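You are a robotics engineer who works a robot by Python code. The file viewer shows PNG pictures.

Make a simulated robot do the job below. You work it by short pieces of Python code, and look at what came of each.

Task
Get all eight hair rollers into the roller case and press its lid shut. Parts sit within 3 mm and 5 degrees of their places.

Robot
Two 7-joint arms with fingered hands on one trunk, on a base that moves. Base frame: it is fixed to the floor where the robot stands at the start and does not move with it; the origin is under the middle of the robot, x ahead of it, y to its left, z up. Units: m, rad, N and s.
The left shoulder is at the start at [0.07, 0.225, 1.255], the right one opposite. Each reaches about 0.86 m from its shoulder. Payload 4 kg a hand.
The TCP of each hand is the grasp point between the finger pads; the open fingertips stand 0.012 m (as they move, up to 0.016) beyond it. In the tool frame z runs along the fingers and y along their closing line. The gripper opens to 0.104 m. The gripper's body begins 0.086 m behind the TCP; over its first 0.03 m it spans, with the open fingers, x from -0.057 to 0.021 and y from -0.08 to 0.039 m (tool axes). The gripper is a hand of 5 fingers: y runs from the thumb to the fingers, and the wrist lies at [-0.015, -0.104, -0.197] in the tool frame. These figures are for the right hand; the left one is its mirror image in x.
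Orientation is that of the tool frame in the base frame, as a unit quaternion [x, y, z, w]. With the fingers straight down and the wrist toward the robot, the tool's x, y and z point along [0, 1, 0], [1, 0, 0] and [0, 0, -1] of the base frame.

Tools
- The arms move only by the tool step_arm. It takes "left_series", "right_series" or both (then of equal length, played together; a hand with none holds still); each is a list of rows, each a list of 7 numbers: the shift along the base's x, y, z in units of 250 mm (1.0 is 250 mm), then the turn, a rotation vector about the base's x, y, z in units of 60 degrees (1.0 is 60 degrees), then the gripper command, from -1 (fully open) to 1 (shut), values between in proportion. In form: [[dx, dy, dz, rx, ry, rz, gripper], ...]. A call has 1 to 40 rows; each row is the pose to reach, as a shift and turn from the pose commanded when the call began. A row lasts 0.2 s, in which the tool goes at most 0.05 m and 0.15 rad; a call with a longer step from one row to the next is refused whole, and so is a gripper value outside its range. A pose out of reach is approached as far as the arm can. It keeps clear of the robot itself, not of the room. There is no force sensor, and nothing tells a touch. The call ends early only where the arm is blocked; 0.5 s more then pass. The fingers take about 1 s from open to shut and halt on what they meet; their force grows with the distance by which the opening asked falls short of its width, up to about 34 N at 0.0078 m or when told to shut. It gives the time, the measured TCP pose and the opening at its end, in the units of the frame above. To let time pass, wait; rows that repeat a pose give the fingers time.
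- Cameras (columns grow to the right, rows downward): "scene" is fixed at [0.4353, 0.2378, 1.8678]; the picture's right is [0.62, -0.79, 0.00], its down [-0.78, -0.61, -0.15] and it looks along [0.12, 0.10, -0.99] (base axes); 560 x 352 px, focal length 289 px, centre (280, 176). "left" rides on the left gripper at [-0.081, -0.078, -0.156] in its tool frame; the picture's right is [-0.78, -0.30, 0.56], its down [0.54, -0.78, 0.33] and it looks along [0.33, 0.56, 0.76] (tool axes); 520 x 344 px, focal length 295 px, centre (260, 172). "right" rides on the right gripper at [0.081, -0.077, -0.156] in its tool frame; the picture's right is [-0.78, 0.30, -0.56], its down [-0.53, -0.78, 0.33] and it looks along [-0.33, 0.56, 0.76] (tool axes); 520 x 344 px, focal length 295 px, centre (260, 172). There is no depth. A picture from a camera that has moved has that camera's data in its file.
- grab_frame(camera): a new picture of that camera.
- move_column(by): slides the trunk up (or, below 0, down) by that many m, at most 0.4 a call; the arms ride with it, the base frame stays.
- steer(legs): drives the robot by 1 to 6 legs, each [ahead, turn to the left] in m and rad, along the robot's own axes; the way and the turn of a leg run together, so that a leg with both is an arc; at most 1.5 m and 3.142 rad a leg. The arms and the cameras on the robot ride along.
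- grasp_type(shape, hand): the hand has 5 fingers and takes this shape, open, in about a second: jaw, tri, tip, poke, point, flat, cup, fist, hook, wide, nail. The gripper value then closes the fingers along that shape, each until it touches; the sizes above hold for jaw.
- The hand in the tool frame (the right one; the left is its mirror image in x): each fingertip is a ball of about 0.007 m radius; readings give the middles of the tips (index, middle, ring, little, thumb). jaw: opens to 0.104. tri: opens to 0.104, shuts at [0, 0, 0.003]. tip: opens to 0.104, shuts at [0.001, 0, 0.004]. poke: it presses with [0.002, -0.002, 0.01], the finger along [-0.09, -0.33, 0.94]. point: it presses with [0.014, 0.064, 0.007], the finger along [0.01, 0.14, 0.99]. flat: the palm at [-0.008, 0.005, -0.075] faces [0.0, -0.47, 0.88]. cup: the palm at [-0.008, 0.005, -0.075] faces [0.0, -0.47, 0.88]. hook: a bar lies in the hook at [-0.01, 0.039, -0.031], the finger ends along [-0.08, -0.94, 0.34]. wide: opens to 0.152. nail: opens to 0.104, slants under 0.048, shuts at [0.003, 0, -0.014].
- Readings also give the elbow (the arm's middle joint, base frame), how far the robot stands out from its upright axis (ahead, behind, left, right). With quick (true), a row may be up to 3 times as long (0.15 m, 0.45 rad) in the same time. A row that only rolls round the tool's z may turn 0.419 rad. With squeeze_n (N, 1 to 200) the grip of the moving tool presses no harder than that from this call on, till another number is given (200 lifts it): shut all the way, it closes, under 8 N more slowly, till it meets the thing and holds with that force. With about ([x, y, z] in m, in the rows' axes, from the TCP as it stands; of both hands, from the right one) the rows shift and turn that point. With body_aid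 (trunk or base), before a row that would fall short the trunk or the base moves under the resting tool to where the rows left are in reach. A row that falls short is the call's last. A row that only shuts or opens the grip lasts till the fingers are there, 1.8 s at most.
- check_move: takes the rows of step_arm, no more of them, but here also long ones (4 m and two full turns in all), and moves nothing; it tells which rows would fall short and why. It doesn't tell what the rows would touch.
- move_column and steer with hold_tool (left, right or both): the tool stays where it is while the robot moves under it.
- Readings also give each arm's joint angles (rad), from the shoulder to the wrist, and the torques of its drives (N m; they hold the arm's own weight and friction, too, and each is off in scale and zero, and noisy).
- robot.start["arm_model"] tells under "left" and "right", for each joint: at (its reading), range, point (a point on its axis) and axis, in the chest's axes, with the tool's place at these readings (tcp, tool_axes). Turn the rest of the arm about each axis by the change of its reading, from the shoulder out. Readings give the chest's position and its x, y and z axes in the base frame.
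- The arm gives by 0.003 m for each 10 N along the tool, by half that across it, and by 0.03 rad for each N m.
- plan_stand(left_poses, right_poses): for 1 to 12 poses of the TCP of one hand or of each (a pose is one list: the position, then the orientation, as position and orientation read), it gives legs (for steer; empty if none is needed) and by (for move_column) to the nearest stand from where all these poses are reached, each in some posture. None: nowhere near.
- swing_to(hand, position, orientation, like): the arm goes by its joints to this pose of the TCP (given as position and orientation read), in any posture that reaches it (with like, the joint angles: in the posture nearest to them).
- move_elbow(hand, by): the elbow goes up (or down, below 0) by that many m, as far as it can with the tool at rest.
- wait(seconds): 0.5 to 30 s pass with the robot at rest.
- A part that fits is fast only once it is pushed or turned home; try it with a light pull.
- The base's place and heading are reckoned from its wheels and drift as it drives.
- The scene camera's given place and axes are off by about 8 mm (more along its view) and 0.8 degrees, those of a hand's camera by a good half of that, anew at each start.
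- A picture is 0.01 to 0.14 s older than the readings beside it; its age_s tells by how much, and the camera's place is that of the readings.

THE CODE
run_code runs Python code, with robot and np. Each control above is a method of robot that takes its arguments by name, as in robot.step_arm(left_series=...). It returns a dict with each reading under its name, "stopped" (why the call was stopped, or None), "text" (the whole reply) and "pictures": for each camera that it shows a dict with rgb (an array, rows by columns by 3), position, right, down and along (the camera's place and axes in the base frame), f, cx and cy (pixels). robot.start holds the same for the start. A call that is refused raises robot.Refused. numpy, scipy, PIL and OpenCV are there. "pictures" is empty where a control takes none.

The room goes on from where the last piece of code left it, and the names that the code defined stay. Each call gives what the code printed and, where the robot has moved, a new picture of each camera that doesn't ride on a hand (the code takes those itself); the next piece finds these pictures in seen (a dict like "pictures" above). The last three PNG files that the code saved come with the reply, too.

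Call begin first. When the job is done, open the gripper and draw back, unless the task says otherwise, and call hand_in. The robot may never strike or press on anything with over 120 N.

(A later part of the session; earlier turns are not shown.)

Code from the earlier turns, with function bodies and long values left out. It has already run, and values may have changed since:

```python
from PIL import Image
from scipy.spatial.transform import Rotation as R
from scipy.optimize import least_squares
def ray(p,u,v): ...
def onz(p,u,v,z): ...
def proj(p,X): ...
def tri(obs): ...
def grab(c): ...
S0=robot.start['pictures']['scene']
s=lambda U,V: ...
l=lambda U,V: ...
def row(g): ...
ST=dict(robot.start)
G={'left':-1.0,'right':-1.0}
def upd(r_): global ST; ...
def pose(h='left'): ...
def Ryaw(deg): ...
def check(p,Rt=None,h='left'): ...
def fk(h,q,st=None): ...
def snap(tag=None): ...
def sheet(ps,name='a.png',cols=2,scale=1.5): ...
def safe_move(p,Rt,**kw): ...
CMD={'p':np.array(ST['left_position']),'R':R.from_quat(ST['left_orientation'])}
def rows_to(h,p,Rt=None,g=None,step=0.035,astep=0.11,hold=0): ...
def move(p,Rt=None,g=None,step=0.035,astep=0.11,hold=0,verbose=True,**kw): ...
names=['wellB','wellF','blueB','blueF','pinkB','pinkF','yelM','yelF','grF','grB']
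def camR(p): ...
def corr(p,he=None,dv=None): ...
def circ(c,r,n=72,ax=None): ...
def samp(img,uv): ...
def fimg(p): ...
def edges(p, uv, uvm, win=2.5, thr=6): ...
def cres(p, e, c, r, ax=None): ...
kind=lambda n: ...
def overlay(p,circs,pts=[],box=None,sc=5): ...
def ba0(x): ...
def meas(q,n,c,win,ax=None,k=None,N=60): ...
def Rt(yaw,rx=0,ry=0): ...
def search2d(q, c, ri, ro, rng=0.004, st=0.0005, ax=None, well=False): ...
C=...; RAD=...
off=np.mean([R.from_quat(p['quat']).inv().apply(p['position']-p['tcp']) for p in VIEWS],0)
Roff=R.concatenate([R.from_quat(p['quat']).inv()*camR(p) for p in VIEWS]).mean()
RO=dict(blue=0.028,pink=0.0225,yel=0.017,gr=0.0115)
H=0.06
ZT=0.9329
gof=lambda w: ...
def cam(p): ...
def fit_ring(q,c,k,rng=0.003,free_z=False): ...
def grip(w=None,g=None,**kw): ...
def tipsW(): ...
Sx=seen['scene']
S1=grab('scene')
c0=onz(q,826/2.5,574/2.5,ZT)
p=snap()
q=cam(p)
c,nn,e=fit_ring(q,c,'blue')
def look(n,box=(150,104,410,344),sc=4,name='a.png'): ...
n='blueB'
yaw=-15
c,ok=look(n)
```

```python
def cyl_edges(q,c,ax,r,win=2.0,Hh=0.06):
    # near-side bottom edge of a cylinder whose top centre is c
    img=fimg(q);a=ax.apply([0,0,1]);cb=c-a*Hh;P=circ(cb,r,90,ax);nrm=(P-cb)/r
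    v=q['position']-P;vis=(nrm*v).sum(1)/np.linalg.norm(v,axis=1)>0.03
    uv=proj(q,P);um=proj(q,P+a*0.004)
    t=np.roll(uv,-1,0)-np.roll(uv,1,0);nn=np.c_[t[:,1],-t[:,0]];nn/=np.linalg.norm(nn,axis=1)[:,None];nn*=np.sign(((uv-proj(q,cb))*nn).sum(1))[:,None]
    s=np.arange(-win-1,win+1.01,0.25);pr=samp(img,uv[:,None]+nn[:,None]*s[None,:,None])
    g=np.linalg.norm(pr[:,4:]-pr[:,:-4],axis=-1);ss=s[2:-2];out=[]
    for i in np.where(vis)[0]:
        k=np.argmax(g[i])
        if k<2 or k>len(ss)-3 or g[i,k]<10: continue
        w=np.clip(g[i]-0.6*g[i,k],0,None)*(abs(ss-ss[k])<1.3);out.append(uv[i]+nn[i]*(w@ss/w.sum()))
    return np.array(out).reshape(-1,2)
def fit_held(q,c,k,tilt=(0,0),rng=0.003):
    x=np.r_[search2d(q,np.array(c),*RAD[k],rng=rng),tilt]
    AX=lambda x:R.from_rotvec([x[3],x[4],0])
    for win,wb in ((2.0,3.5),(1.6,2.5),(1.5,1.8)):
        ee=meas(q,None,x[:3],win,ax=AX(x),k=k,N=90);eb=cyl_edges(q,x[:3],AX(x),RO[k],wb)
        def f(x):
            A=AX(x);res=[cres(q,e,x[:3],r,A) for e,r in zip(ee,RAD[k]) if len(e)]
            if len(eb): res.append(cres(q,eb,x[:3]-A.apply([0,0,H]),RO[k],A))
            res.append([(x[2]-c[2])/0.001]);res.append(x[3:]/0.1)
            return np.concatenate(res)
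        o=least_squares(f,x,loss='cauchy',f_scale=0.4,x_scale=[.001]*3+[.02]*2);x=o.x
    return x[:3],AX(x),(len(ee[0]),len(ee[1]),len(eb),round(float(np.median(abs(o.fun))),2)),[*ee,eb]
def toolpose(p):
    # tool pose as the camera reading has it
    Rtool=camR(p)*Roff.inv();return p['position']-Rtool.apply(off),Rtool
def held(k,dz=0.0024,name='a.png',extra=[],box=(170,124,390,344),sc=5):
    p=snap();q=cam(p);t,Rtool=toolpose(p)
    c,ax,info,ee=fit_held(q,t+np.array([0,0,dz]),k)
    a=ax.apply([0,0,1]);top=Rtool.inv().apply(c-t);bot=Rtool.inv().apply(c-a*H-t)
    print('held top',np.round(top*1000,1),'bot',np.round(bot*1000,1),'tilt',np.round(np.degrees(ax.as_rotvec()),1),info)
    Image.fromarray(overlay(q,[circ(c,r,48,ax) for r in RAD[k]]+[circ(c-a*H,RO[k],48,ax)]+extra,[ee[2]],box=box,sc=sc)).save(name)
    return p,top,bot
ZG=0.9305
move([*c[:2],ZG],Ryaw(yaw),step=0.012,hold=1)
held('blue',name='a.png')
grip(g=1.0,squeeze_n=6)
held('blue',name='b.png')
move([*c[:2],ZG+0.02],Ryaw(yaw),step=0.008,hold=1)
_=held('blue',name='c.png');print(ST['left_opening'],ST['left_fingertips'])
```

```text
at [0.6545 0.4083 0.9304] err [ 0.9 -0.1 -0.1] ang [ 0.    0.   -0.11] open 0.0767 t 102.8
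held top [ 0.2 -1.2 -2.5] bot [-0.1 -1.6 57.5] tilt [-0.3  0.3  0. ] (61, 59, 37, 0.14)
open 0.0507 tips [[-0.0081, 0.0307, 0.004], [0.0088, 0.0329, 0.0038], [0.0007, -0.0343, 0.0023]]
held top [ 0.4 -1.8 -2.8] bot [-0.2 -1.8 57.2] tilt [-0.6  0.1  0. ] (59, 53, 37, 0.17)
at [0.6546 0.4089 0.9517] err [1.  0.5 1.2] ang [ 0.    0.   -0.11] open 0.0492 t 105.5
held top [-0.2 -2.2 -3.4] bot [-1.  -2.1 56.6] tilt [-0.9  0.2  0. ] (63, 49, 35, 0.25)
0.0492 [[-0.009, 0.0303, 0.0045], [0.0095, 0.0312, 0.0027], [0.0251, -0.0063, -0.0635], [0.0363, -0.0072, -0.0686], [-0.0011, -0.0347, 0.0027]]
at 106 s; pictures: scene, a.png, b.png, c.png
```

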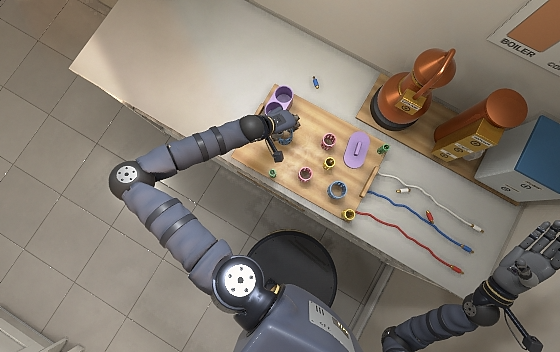

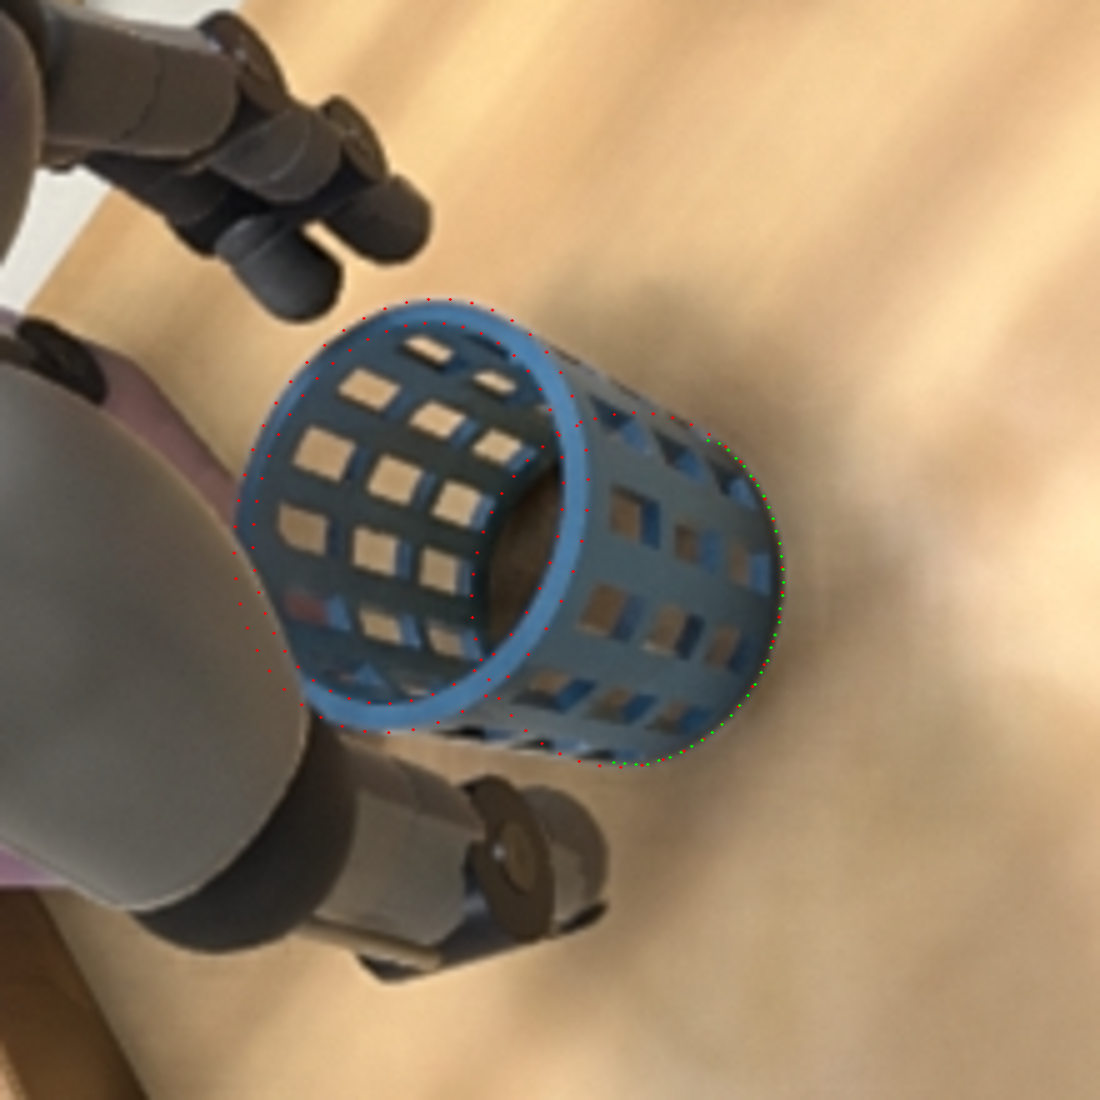

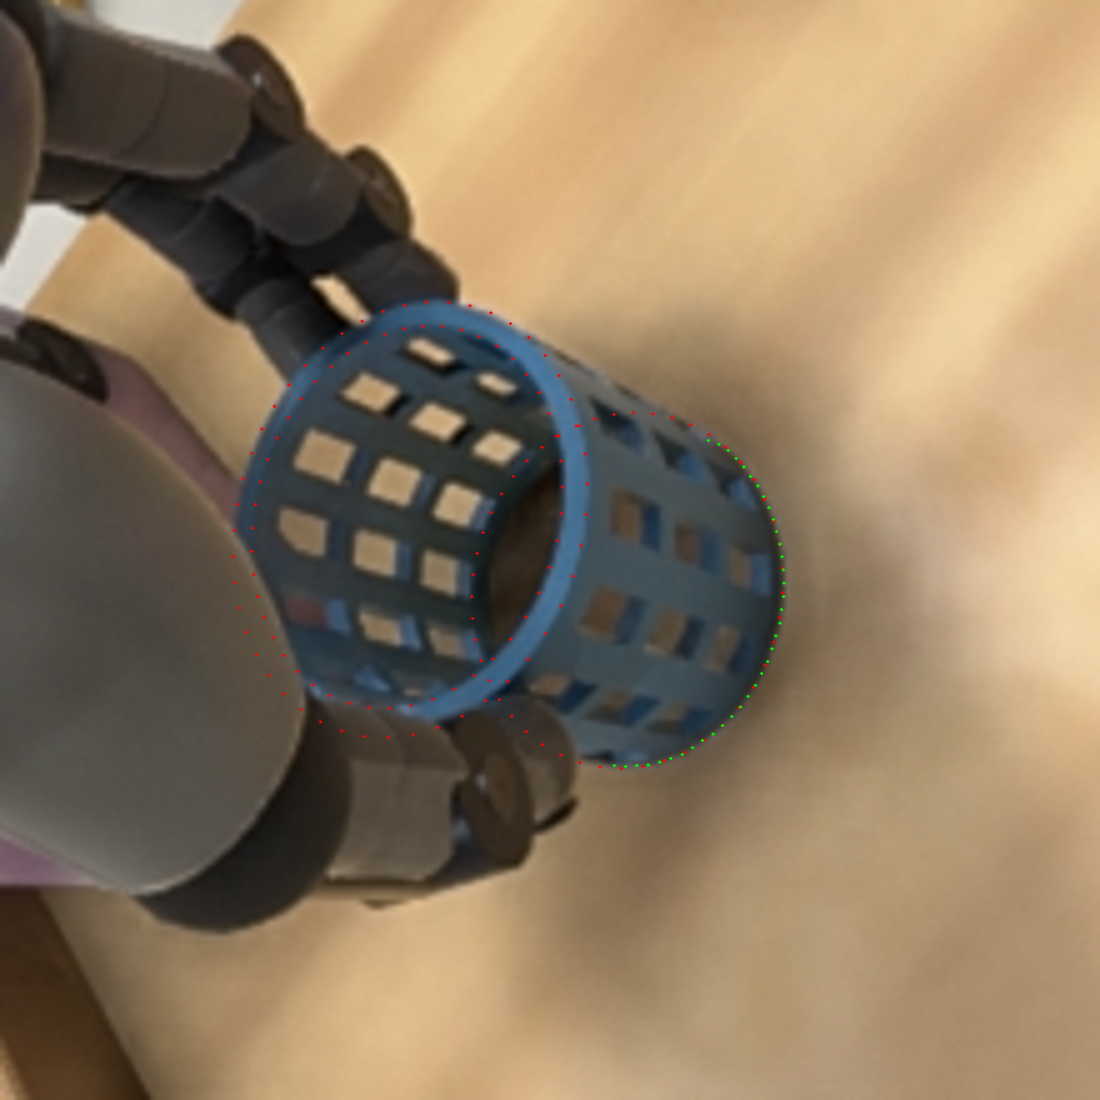

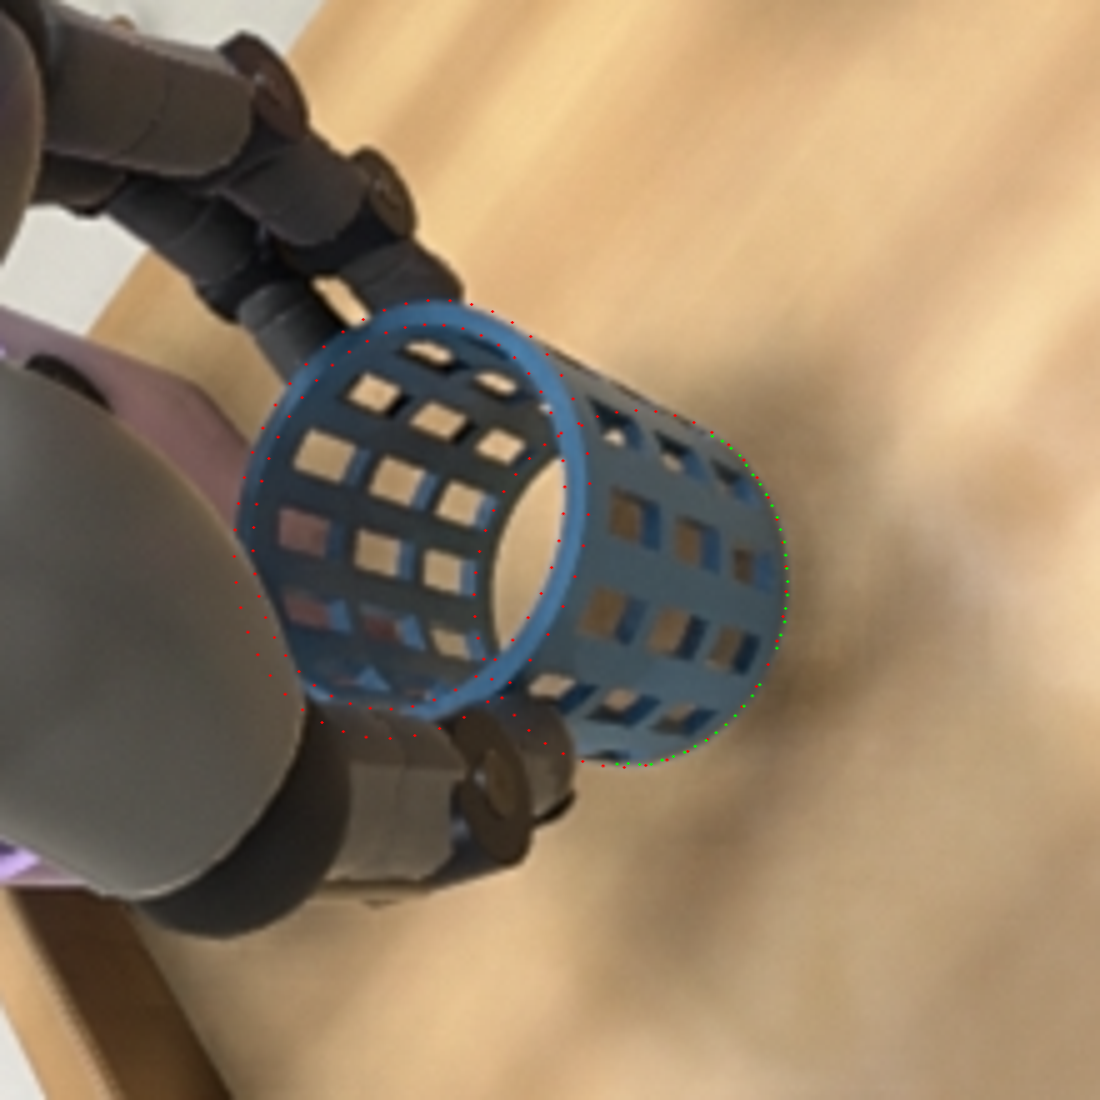

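```python
ZC=0.939
move([*CMD['p'][:2],1.02],Ryaw(yaw),step=0.02)
yaw=-10
safe_move([*C['wellB'][:2],1.02],Ryaw(yaw),step=0.03,hold=1)
wells=lambda:[circ(C[w],0.0295,60) for w in('wellB','wellF')]
p,top,bot=held('blue',dz=0.003,extra=wells(),box=(190,114,420,344))
q=cam(p)
for w in('wellB','wellF'):
    c,nn,e=fit_ring(q,C[w],'well',rng=0.001);print(w,np.round((c-C[w])*1000,1),nn,e)
```

```text
at [0.6529 0.4078 1.0201] err [-0.7 -0.6  0.1] ang [ 0.    0.   -0.11] open 0.0492 t 106.7
at [0.7606 0.4999 1.0216] err [0.4 0.9 1.6] ang [ 0.03  0.32 -0.14] open 0.0492 t 108.4
held top [ 0.4 -2.1 -3.5] bot [-1.5 -2.2 56.4] tilt [-1.7  0.6  0. ] (64, 48, 29, 0.19)
wellB [-0.2  0.1  0. ] 63 0.22316362580125274
wellF [-0.   0.2  0. ] 71 0.19373785612246375
at 108 s; pictures: scene, a.png
```

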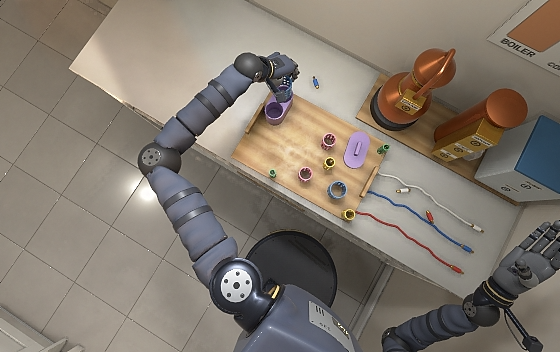

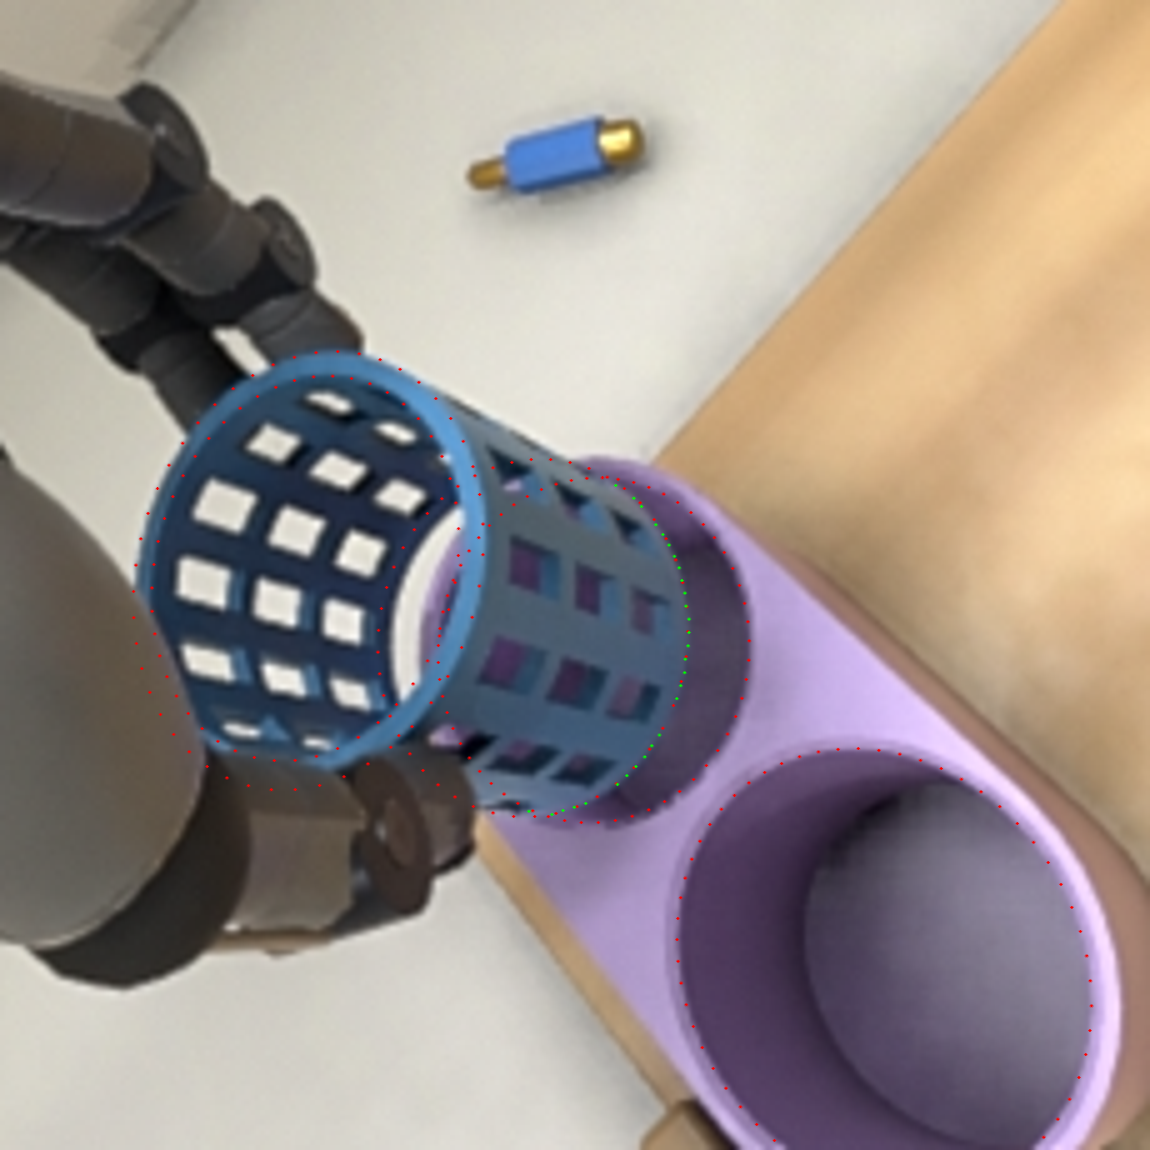

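```python
def place_pose(target,top,bot,yaw,ztop):
    R0_=Ryaw(yaw);a=R0_.apply(top-bot);a/=np.linalg.norm(a);v=np.cross(a,[0,0,1.]);Rp=R.from_rotvec(v)*R0_
    return np.r_[target[:2],ztop]-Rp.apply(top),Rp
top=np.array([0.1,-2.1,-3.3])/1000;bot=np.array([-1.2,-2.15,56.7])/1000
P,Rp=place_pose(C['wellB'],top,bot,yaw,ZC+H+0.003);move(P,Rp,step=0.01,hold=1)
p,t2,b2=held('blue',dz=0.003,extra=wells(),box=(190,114,420,344))
q=cam(p);t,Rtool=toolpose(p)
for w in('wellB','wellF'):
    c,nn,e=fit_ring(q,C[w],'well',rng=0.001);print(w,np.round((c-C[w])*1000,1),nn,e)
print('bottom vs well',np.round((t+Rtool.apply(b2)-C['wellB'])*1000,1))
```

```text
at [0.7632 0.4988 0.9992] err [1.  0.2 0.5] ang [-0.33  0.1   0.02] open 0.0487 t 109.6
held top [ 1.6 -0.3 -0.3] bot [ 2.3  1.1 59.7] tilt [ 1.4 -1.5  0. ] (76, 56, 20, 0.24)
wellB [-1.2 -0.2  0. ] 45 0.20092241473999237
wellF [-0.9 -0.2  0. ] 61 0.3152498142902897
bottom vs well [ 3.3  3.1 -0.2]
at 110 s; pictures: scene, a.png
```

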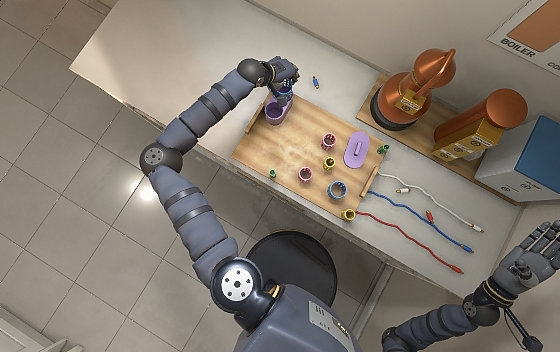

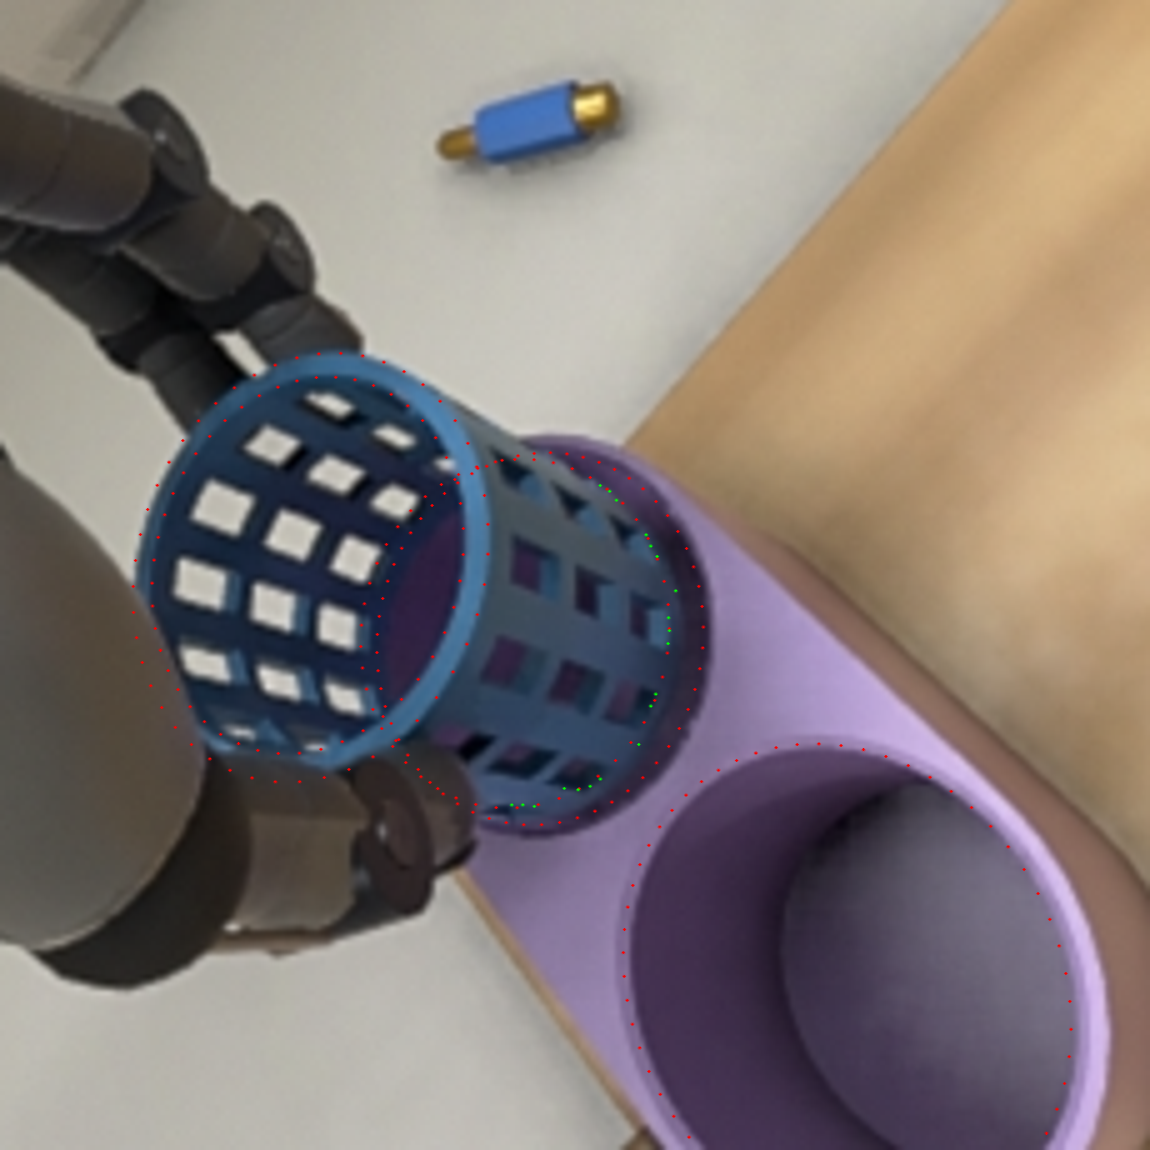

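```python
def show_held(p,k,top,bot,extra=[],box=(240,180,360,300),sc=9,gam=0.6):
    q=cam(p);t,Rtool=toolpose(p);a=Rtool.apply(top-bot);a/=np.linalg.norm(a);ax=R.from_rotvec(np.cross([0,0,1.],a))
    q['rgb']=(255*(p['rgb']/255.)**gam).astype(np.uint8)
    return overlay(q,[circ(t+Rtool.apply(top),r,48,ax) for r in RAD[k]]+[circ(t+Rtool.apply(bot),RO[k],48,ax)]+extra,box=box,sc=sc)
Image.fromarray(show_held(p,'blue',top,bot,box=(210,175,345,300))).save('a.png')
```

```text
at 110 s; pictures: a.png
```

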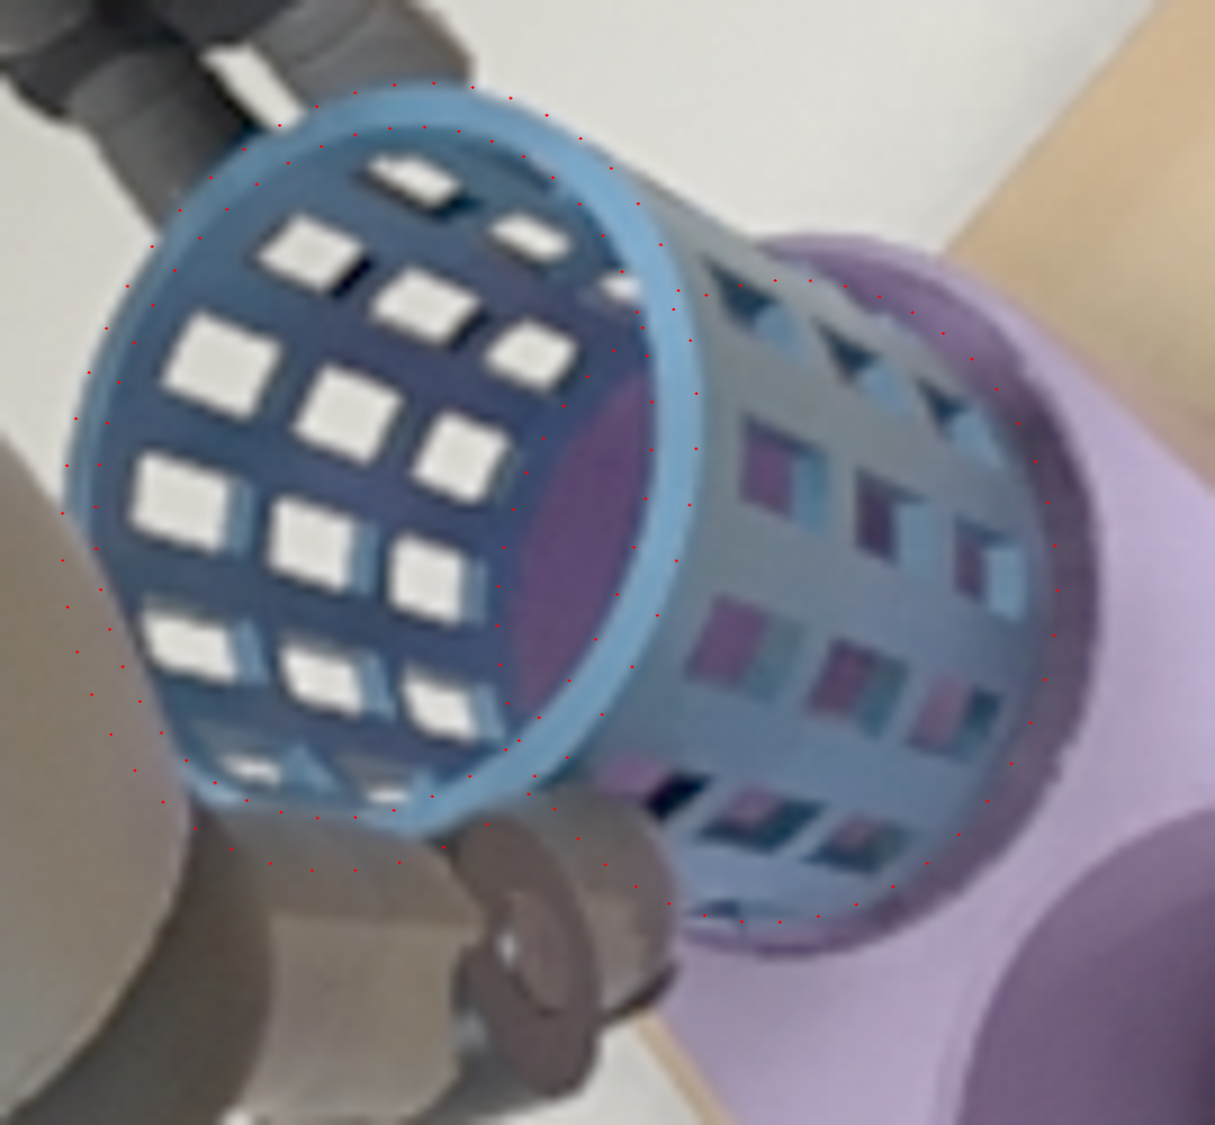

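```python
def cyl_edges(q,c,ax,r,win=2.0,Hh=0.06):
    img=np.log(fimg(q)+8);img=img-img.mean(-1,keepdims=True)
    a=ax.apply([0,0,1]);cb=c-a*Hh;P=circ(cb,r,120,ax);nrm=(P-cb)/r
    v=q['position']-P;vis=(nrm*v).sum(1)/np.linalg.norm(v,axis=1)>0.0
    uv=proj(q,P);um=proj(q,P+a*0.004)
    col=np.median(samp(img,um[vis]),0)
    t=np.roll(uv,-1,0)-np.roll(uv,1,0);nn=np.c_[t[:,1],-t[:,0]];nn/=np.linalg.norm(nn,axis=1)[:,None];nn*=np.sign(((uv-proj(q,cb))*nn).sum(1))[:,None]
    s=np.arange(-win-1,win+1.01,0.25);pr=samp(img,uv[:,None]+nn[:,None]*s[None,:,None]);ss=s[2:-2];out=[]
    for i in np.where(vis)[0]:
        dcol=pr[i,-3:].mean(0)-col;L=np.linalg.norm(dcol)
        if L<0.1: continue
        d=(pr[i]-col)@dcol/L;g=d[4:]-d[:-4];k=np.argmax(g)
        if k<2 or k>len(ss)-3 or g[k]<0.04: continue
        w=np.clip(g-0.6*g[k],0,None)*(abs(ss-ss[k])<1.3);out.append(uv[i]+nn[i]*(w@ss/w.sum()))
    return np.array(out).reshape(-1,2)
def fit_held(q,c,k,tilt=(0,0),rng=0.003):
    x=np.r_[search2d(q,np.array(c),*RAD[k],rng=rng),tilt]
    AX=lambda x:R.from_rotvec([x[3],x[4],0])
    for win,wb in ((2.0,3.0),(1.6,2.2),(1.5,1.8)):
        ee=meas(q,None,x[:3],win,ax=AX(x),k=k,N=90);eb=cyl_edges(q,x[:3],AX(x),RO[k],wb)
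        def f(x):
            A=AX(x);res=[cres(q,e,x[:3],r,A) for e,r in zip(ee,RAD[k]) if len(e)]
            if len(eb): res.append(cres(q,eb,x[:3]-A.apply([0,0,H]),RO[k],A))
            res=np.concatenate(res);res=np.sign(res)*np.sqrt(np.log1p((res/0.4)**2))*0.4
            return np.r_[res,(x[2]-c[2])/0.0005,x[3:]/0.1]
        o=least_squares(f,x,x_scale=[.001]*3+[.02]*2);x=o.x
    return x[:3],AX(x),(len(ee[0]),len(ee[1]),len(eb),round(float(np.median(abs(o.fun))),2)),[*ee,eb]
def held(k,dz=0.0028,name='a.png',extra=[],box=(200,165,360,310),sc=7,p=None,prev=None):
    p=p or snap();q=cam(p);t,Rtool=toolpose(p);c0=t+np.array([0,0,dz]);tl=(0,0)
    if prev is not None:
        c0=t+Rtool.apply(prev[0]);a=Rtool.apply(prev[0]-prev[1])/H;tl=np.cross([0,0,1.],a)[:2]
    c,ax,info,ee=fit_held(q,c0,k,tl,rng=0.003 if prev is None else 0.001)
    a=ax.apply([0,0,1]);top=Rtool.inv().apply(c-t);bot=Rtool.inv().apply(c-a*H-t)
    print('held top',np.round(top*1000,1),'bot',np.round(bot*1000,1),'tilt',np.round(np.degrees(ax.as_rotvec()),1),info)
    if name:
        q['rgb']=(255*(p['rgb']/255.)**0.7).astype(np.uint8)
        Image.fromarray(overlay(q,[circ(c,r,48,ax) for r in RAD[k]]+[circ(c-a*H,RO[k],48,ax)]+extra,[ee[2]],box=box,sc=sc)).save(name)
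    return p,top,bot
def case_shift(p,ws=('wellB','wellF')):
    q=cam(p);o=[]
    for w in ws:
        c,nn,e=fit_ring(q,C[w],'well',rng=0.0015);o.append((c-C[w],nn));print(' ',w,np.round((c-C[w])*1000,1),nn,round(e,2))
    return sum(d*n for d,n in o)/sum(n for d,n in o)
p,t2,b2=held('blue',p=p,prev=(top,bot));t,Rtool=toolpose(p);sh=case_shift(p)
print('bottom vs well',np.round((t+Rtool.apply(b2)-C['wellB']-sh)*1000,1),'top',np.round((t+Rtool.apply(t2)-C['wellB']-sh)*1000,1))
```

```text
held top [ 0.3 -2.  -3.3] bot [-0.1 -2.5 56.7] tilt [0.8 0.4 0. ] (75, 48, 50, 0.23)
  wellB [-1.2 -0.3  0. ] 47 0.2
  wellF [-0.9 -0.2  0. ] 61 0.32
bottom vs well [0.4 1.6 2.7] top [ 0.8  0.8 62.7]
at 110 s; pictures: a.png
```

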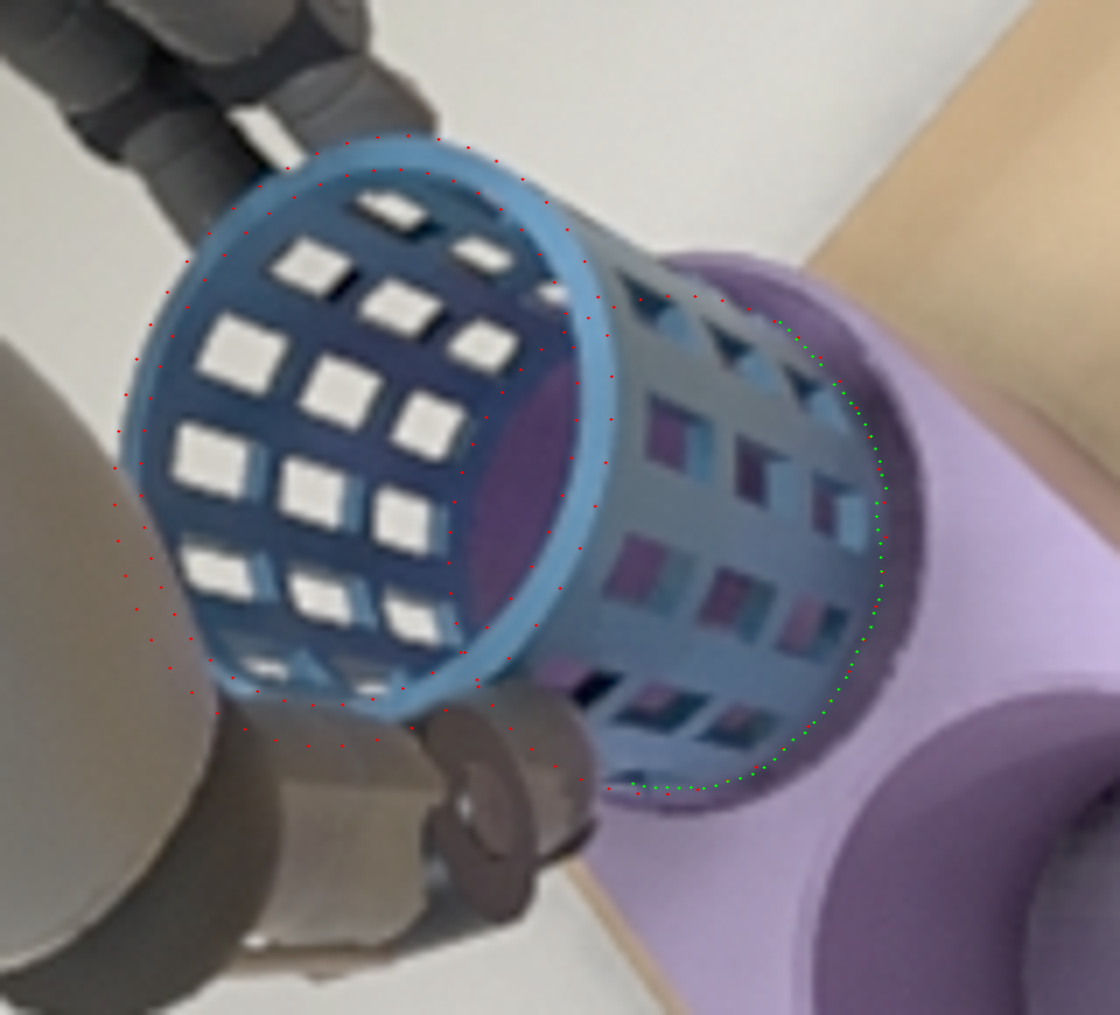

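```python
def recentre(p):
    t,Rtool=toolpose(p);d=CMD['p']-t
    if np.linalg.norm(d)<0.003: p['position']=p['position']+d*np.array([1,1,0.75]);p['d']=d
    else: print('reading off cmd',np.round(d*1000,1))
    return p
_snap=snap
def snap(tag=None): return recentre(_snap(tag))
p=recentre(p);print(p.get('d'));sh=case_shift(p)
top=(top+3*t2)/4;bot=(bot+3*b2)/4
tgt=C['wellB']+sh
P,Rp=place_pose(tgt,top,bot,yaw,ZC+H+0.003);print(P-CMD['p']);move(P,Rp,step=0.01,hold=1)
P,Rp=place_pose(tgt,top,bot,yaw,ZC+H-0.012);move(P,Rp,step=0.004,hold=1)
p,t2,b2=held('blue',prev=(top,bot));sh=case_shift(p,['wellF'])
```

```text
[ 0.00043112 -0.00043029  0.00109589]
  wellB [-0.4 -0.5  0. ] 46 0.2
  wellF [-0.2 -0.4  0. ] 61 0.23
[-4.46153675e-04 -5.97790017e-04  4.24600847e-05]
at [0.7607 0.498  0.9989] err [-1.1 -0.   0.2] ang [ 0.12 -0.08  0.02] open 0.0487 t 110.1
at [0.7617 0.4966 0.9833] err [-0.1 -1.4 -0.4] ang [ 0.12 -0.08  0.02] open 0.0484 t 111.2
held top [ 0.3 -2.  -3. ] bot [ 0.6 -1.9 57. ] tilt [ 0.8 -0.6  0. ] (73, 52, 0, 0.18)
  wellF [1.6 0.8 0. ] 56 0.23
at 111 s; pictures: scene, a.png
```

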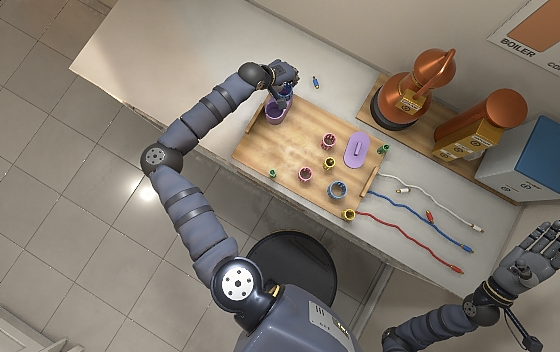

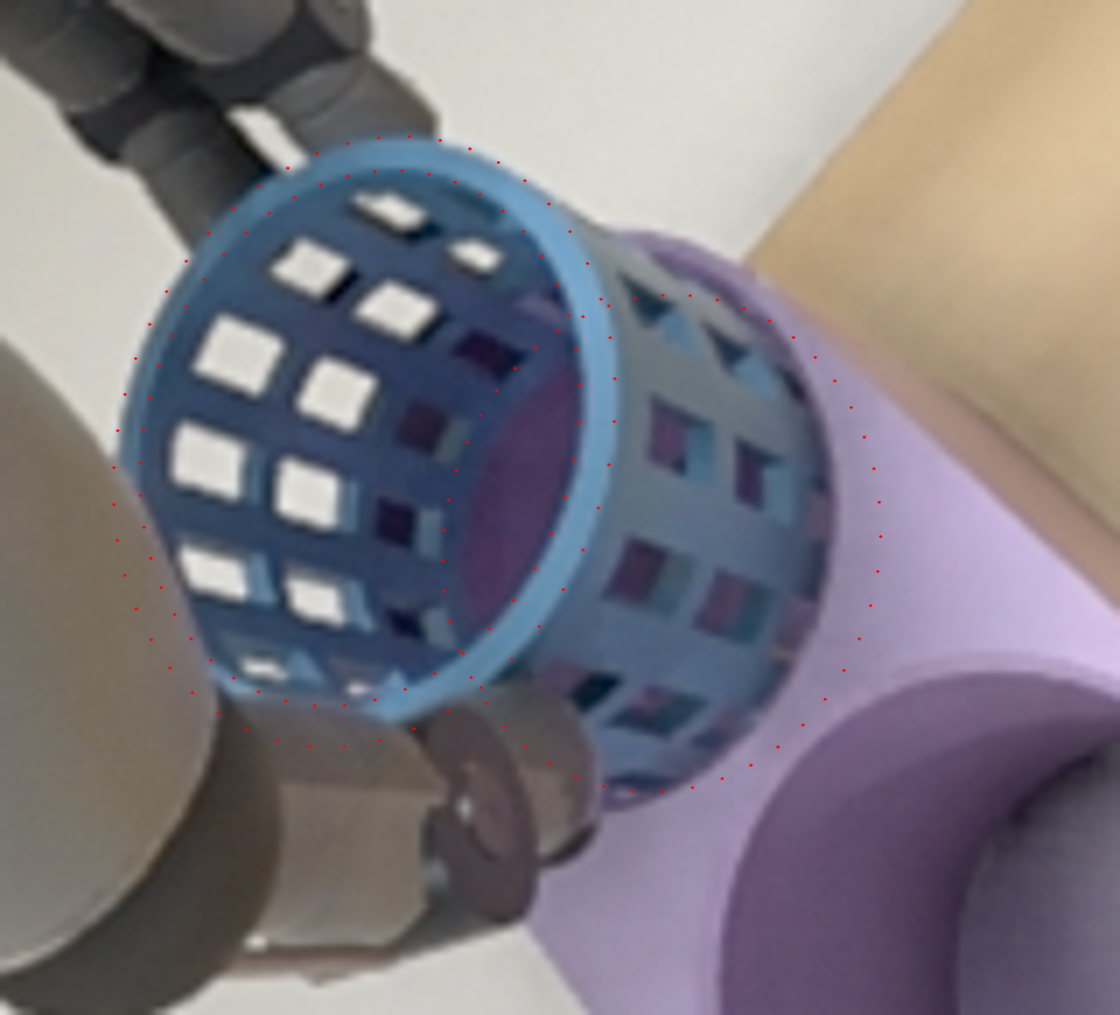

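```python
move([CMD['p'][0]+0.0004,CMD['p'][1]+0.0002,0.9525],Rp,step=0.006,hold=1)
p,t2,b2=held('blue',prev=(top,bot),name='a.png');sh=case_shift(p,['wellF'])
grip(0.064)
p=snap();Image.fromarray(p['rgb']).crop((180,144,380,344)).resize((1000,1000),Image.BICUBIC).save('b.png')
move([*CMD['p'][:2],1.0],Ryaw(yaw),step=0.02,hold=1)
p=snap();q=cam(p);sh=case_shift(p)
c,nn,e=fit_ring(q,np.r_[C['wellB'][:2],0.936],'blue',free_z=True);print(c,(c-C['wellB']-sh)*1000,nn,e)
Image.fromarray(overlay(q,[circ(c,r) for r in RAD['blue']],box=(230,174,400,344),sc=6)).save('c.png')
```

```text
at [0.7618 0.4994 0.9519] err [-0.4  1.2 -0.6] ang [ 0.12 -0.08  0.02] open 0.0484 t 112.8
held top [ 0.3 -2.1 -3. ] bot [ 0.5 -2.2 57. ] tilt [ 0.8 -0.4  0. ] (69, 50, 10, 0.23)
  wellF [ 0.9 -0.3  0. ] 43 0.2
open 0.0653 tips [[-0.0087, 0.0389, 0.0036], [0.0092, 0.0389, 0.0035], [0.0, -0.0409, 0.0037]]
at [0.7621 0.4993 0.9994] err [-0.1  1.1 -0.6] ang [0.1  0.24 0.18] open 0.0649 t 115.5
  wellB [1.7 0.9 0. ] 84 0.24
  wellF [ 2.2 -0.8  0. ] 68 0.15
[0.76157342 0.50115209 0.93690474] [-0.51152998  1.9730415  -1.24769864] 177 0.11585235559173626
at 115 s; pictures: scene, a.png, b.png, c.png
```

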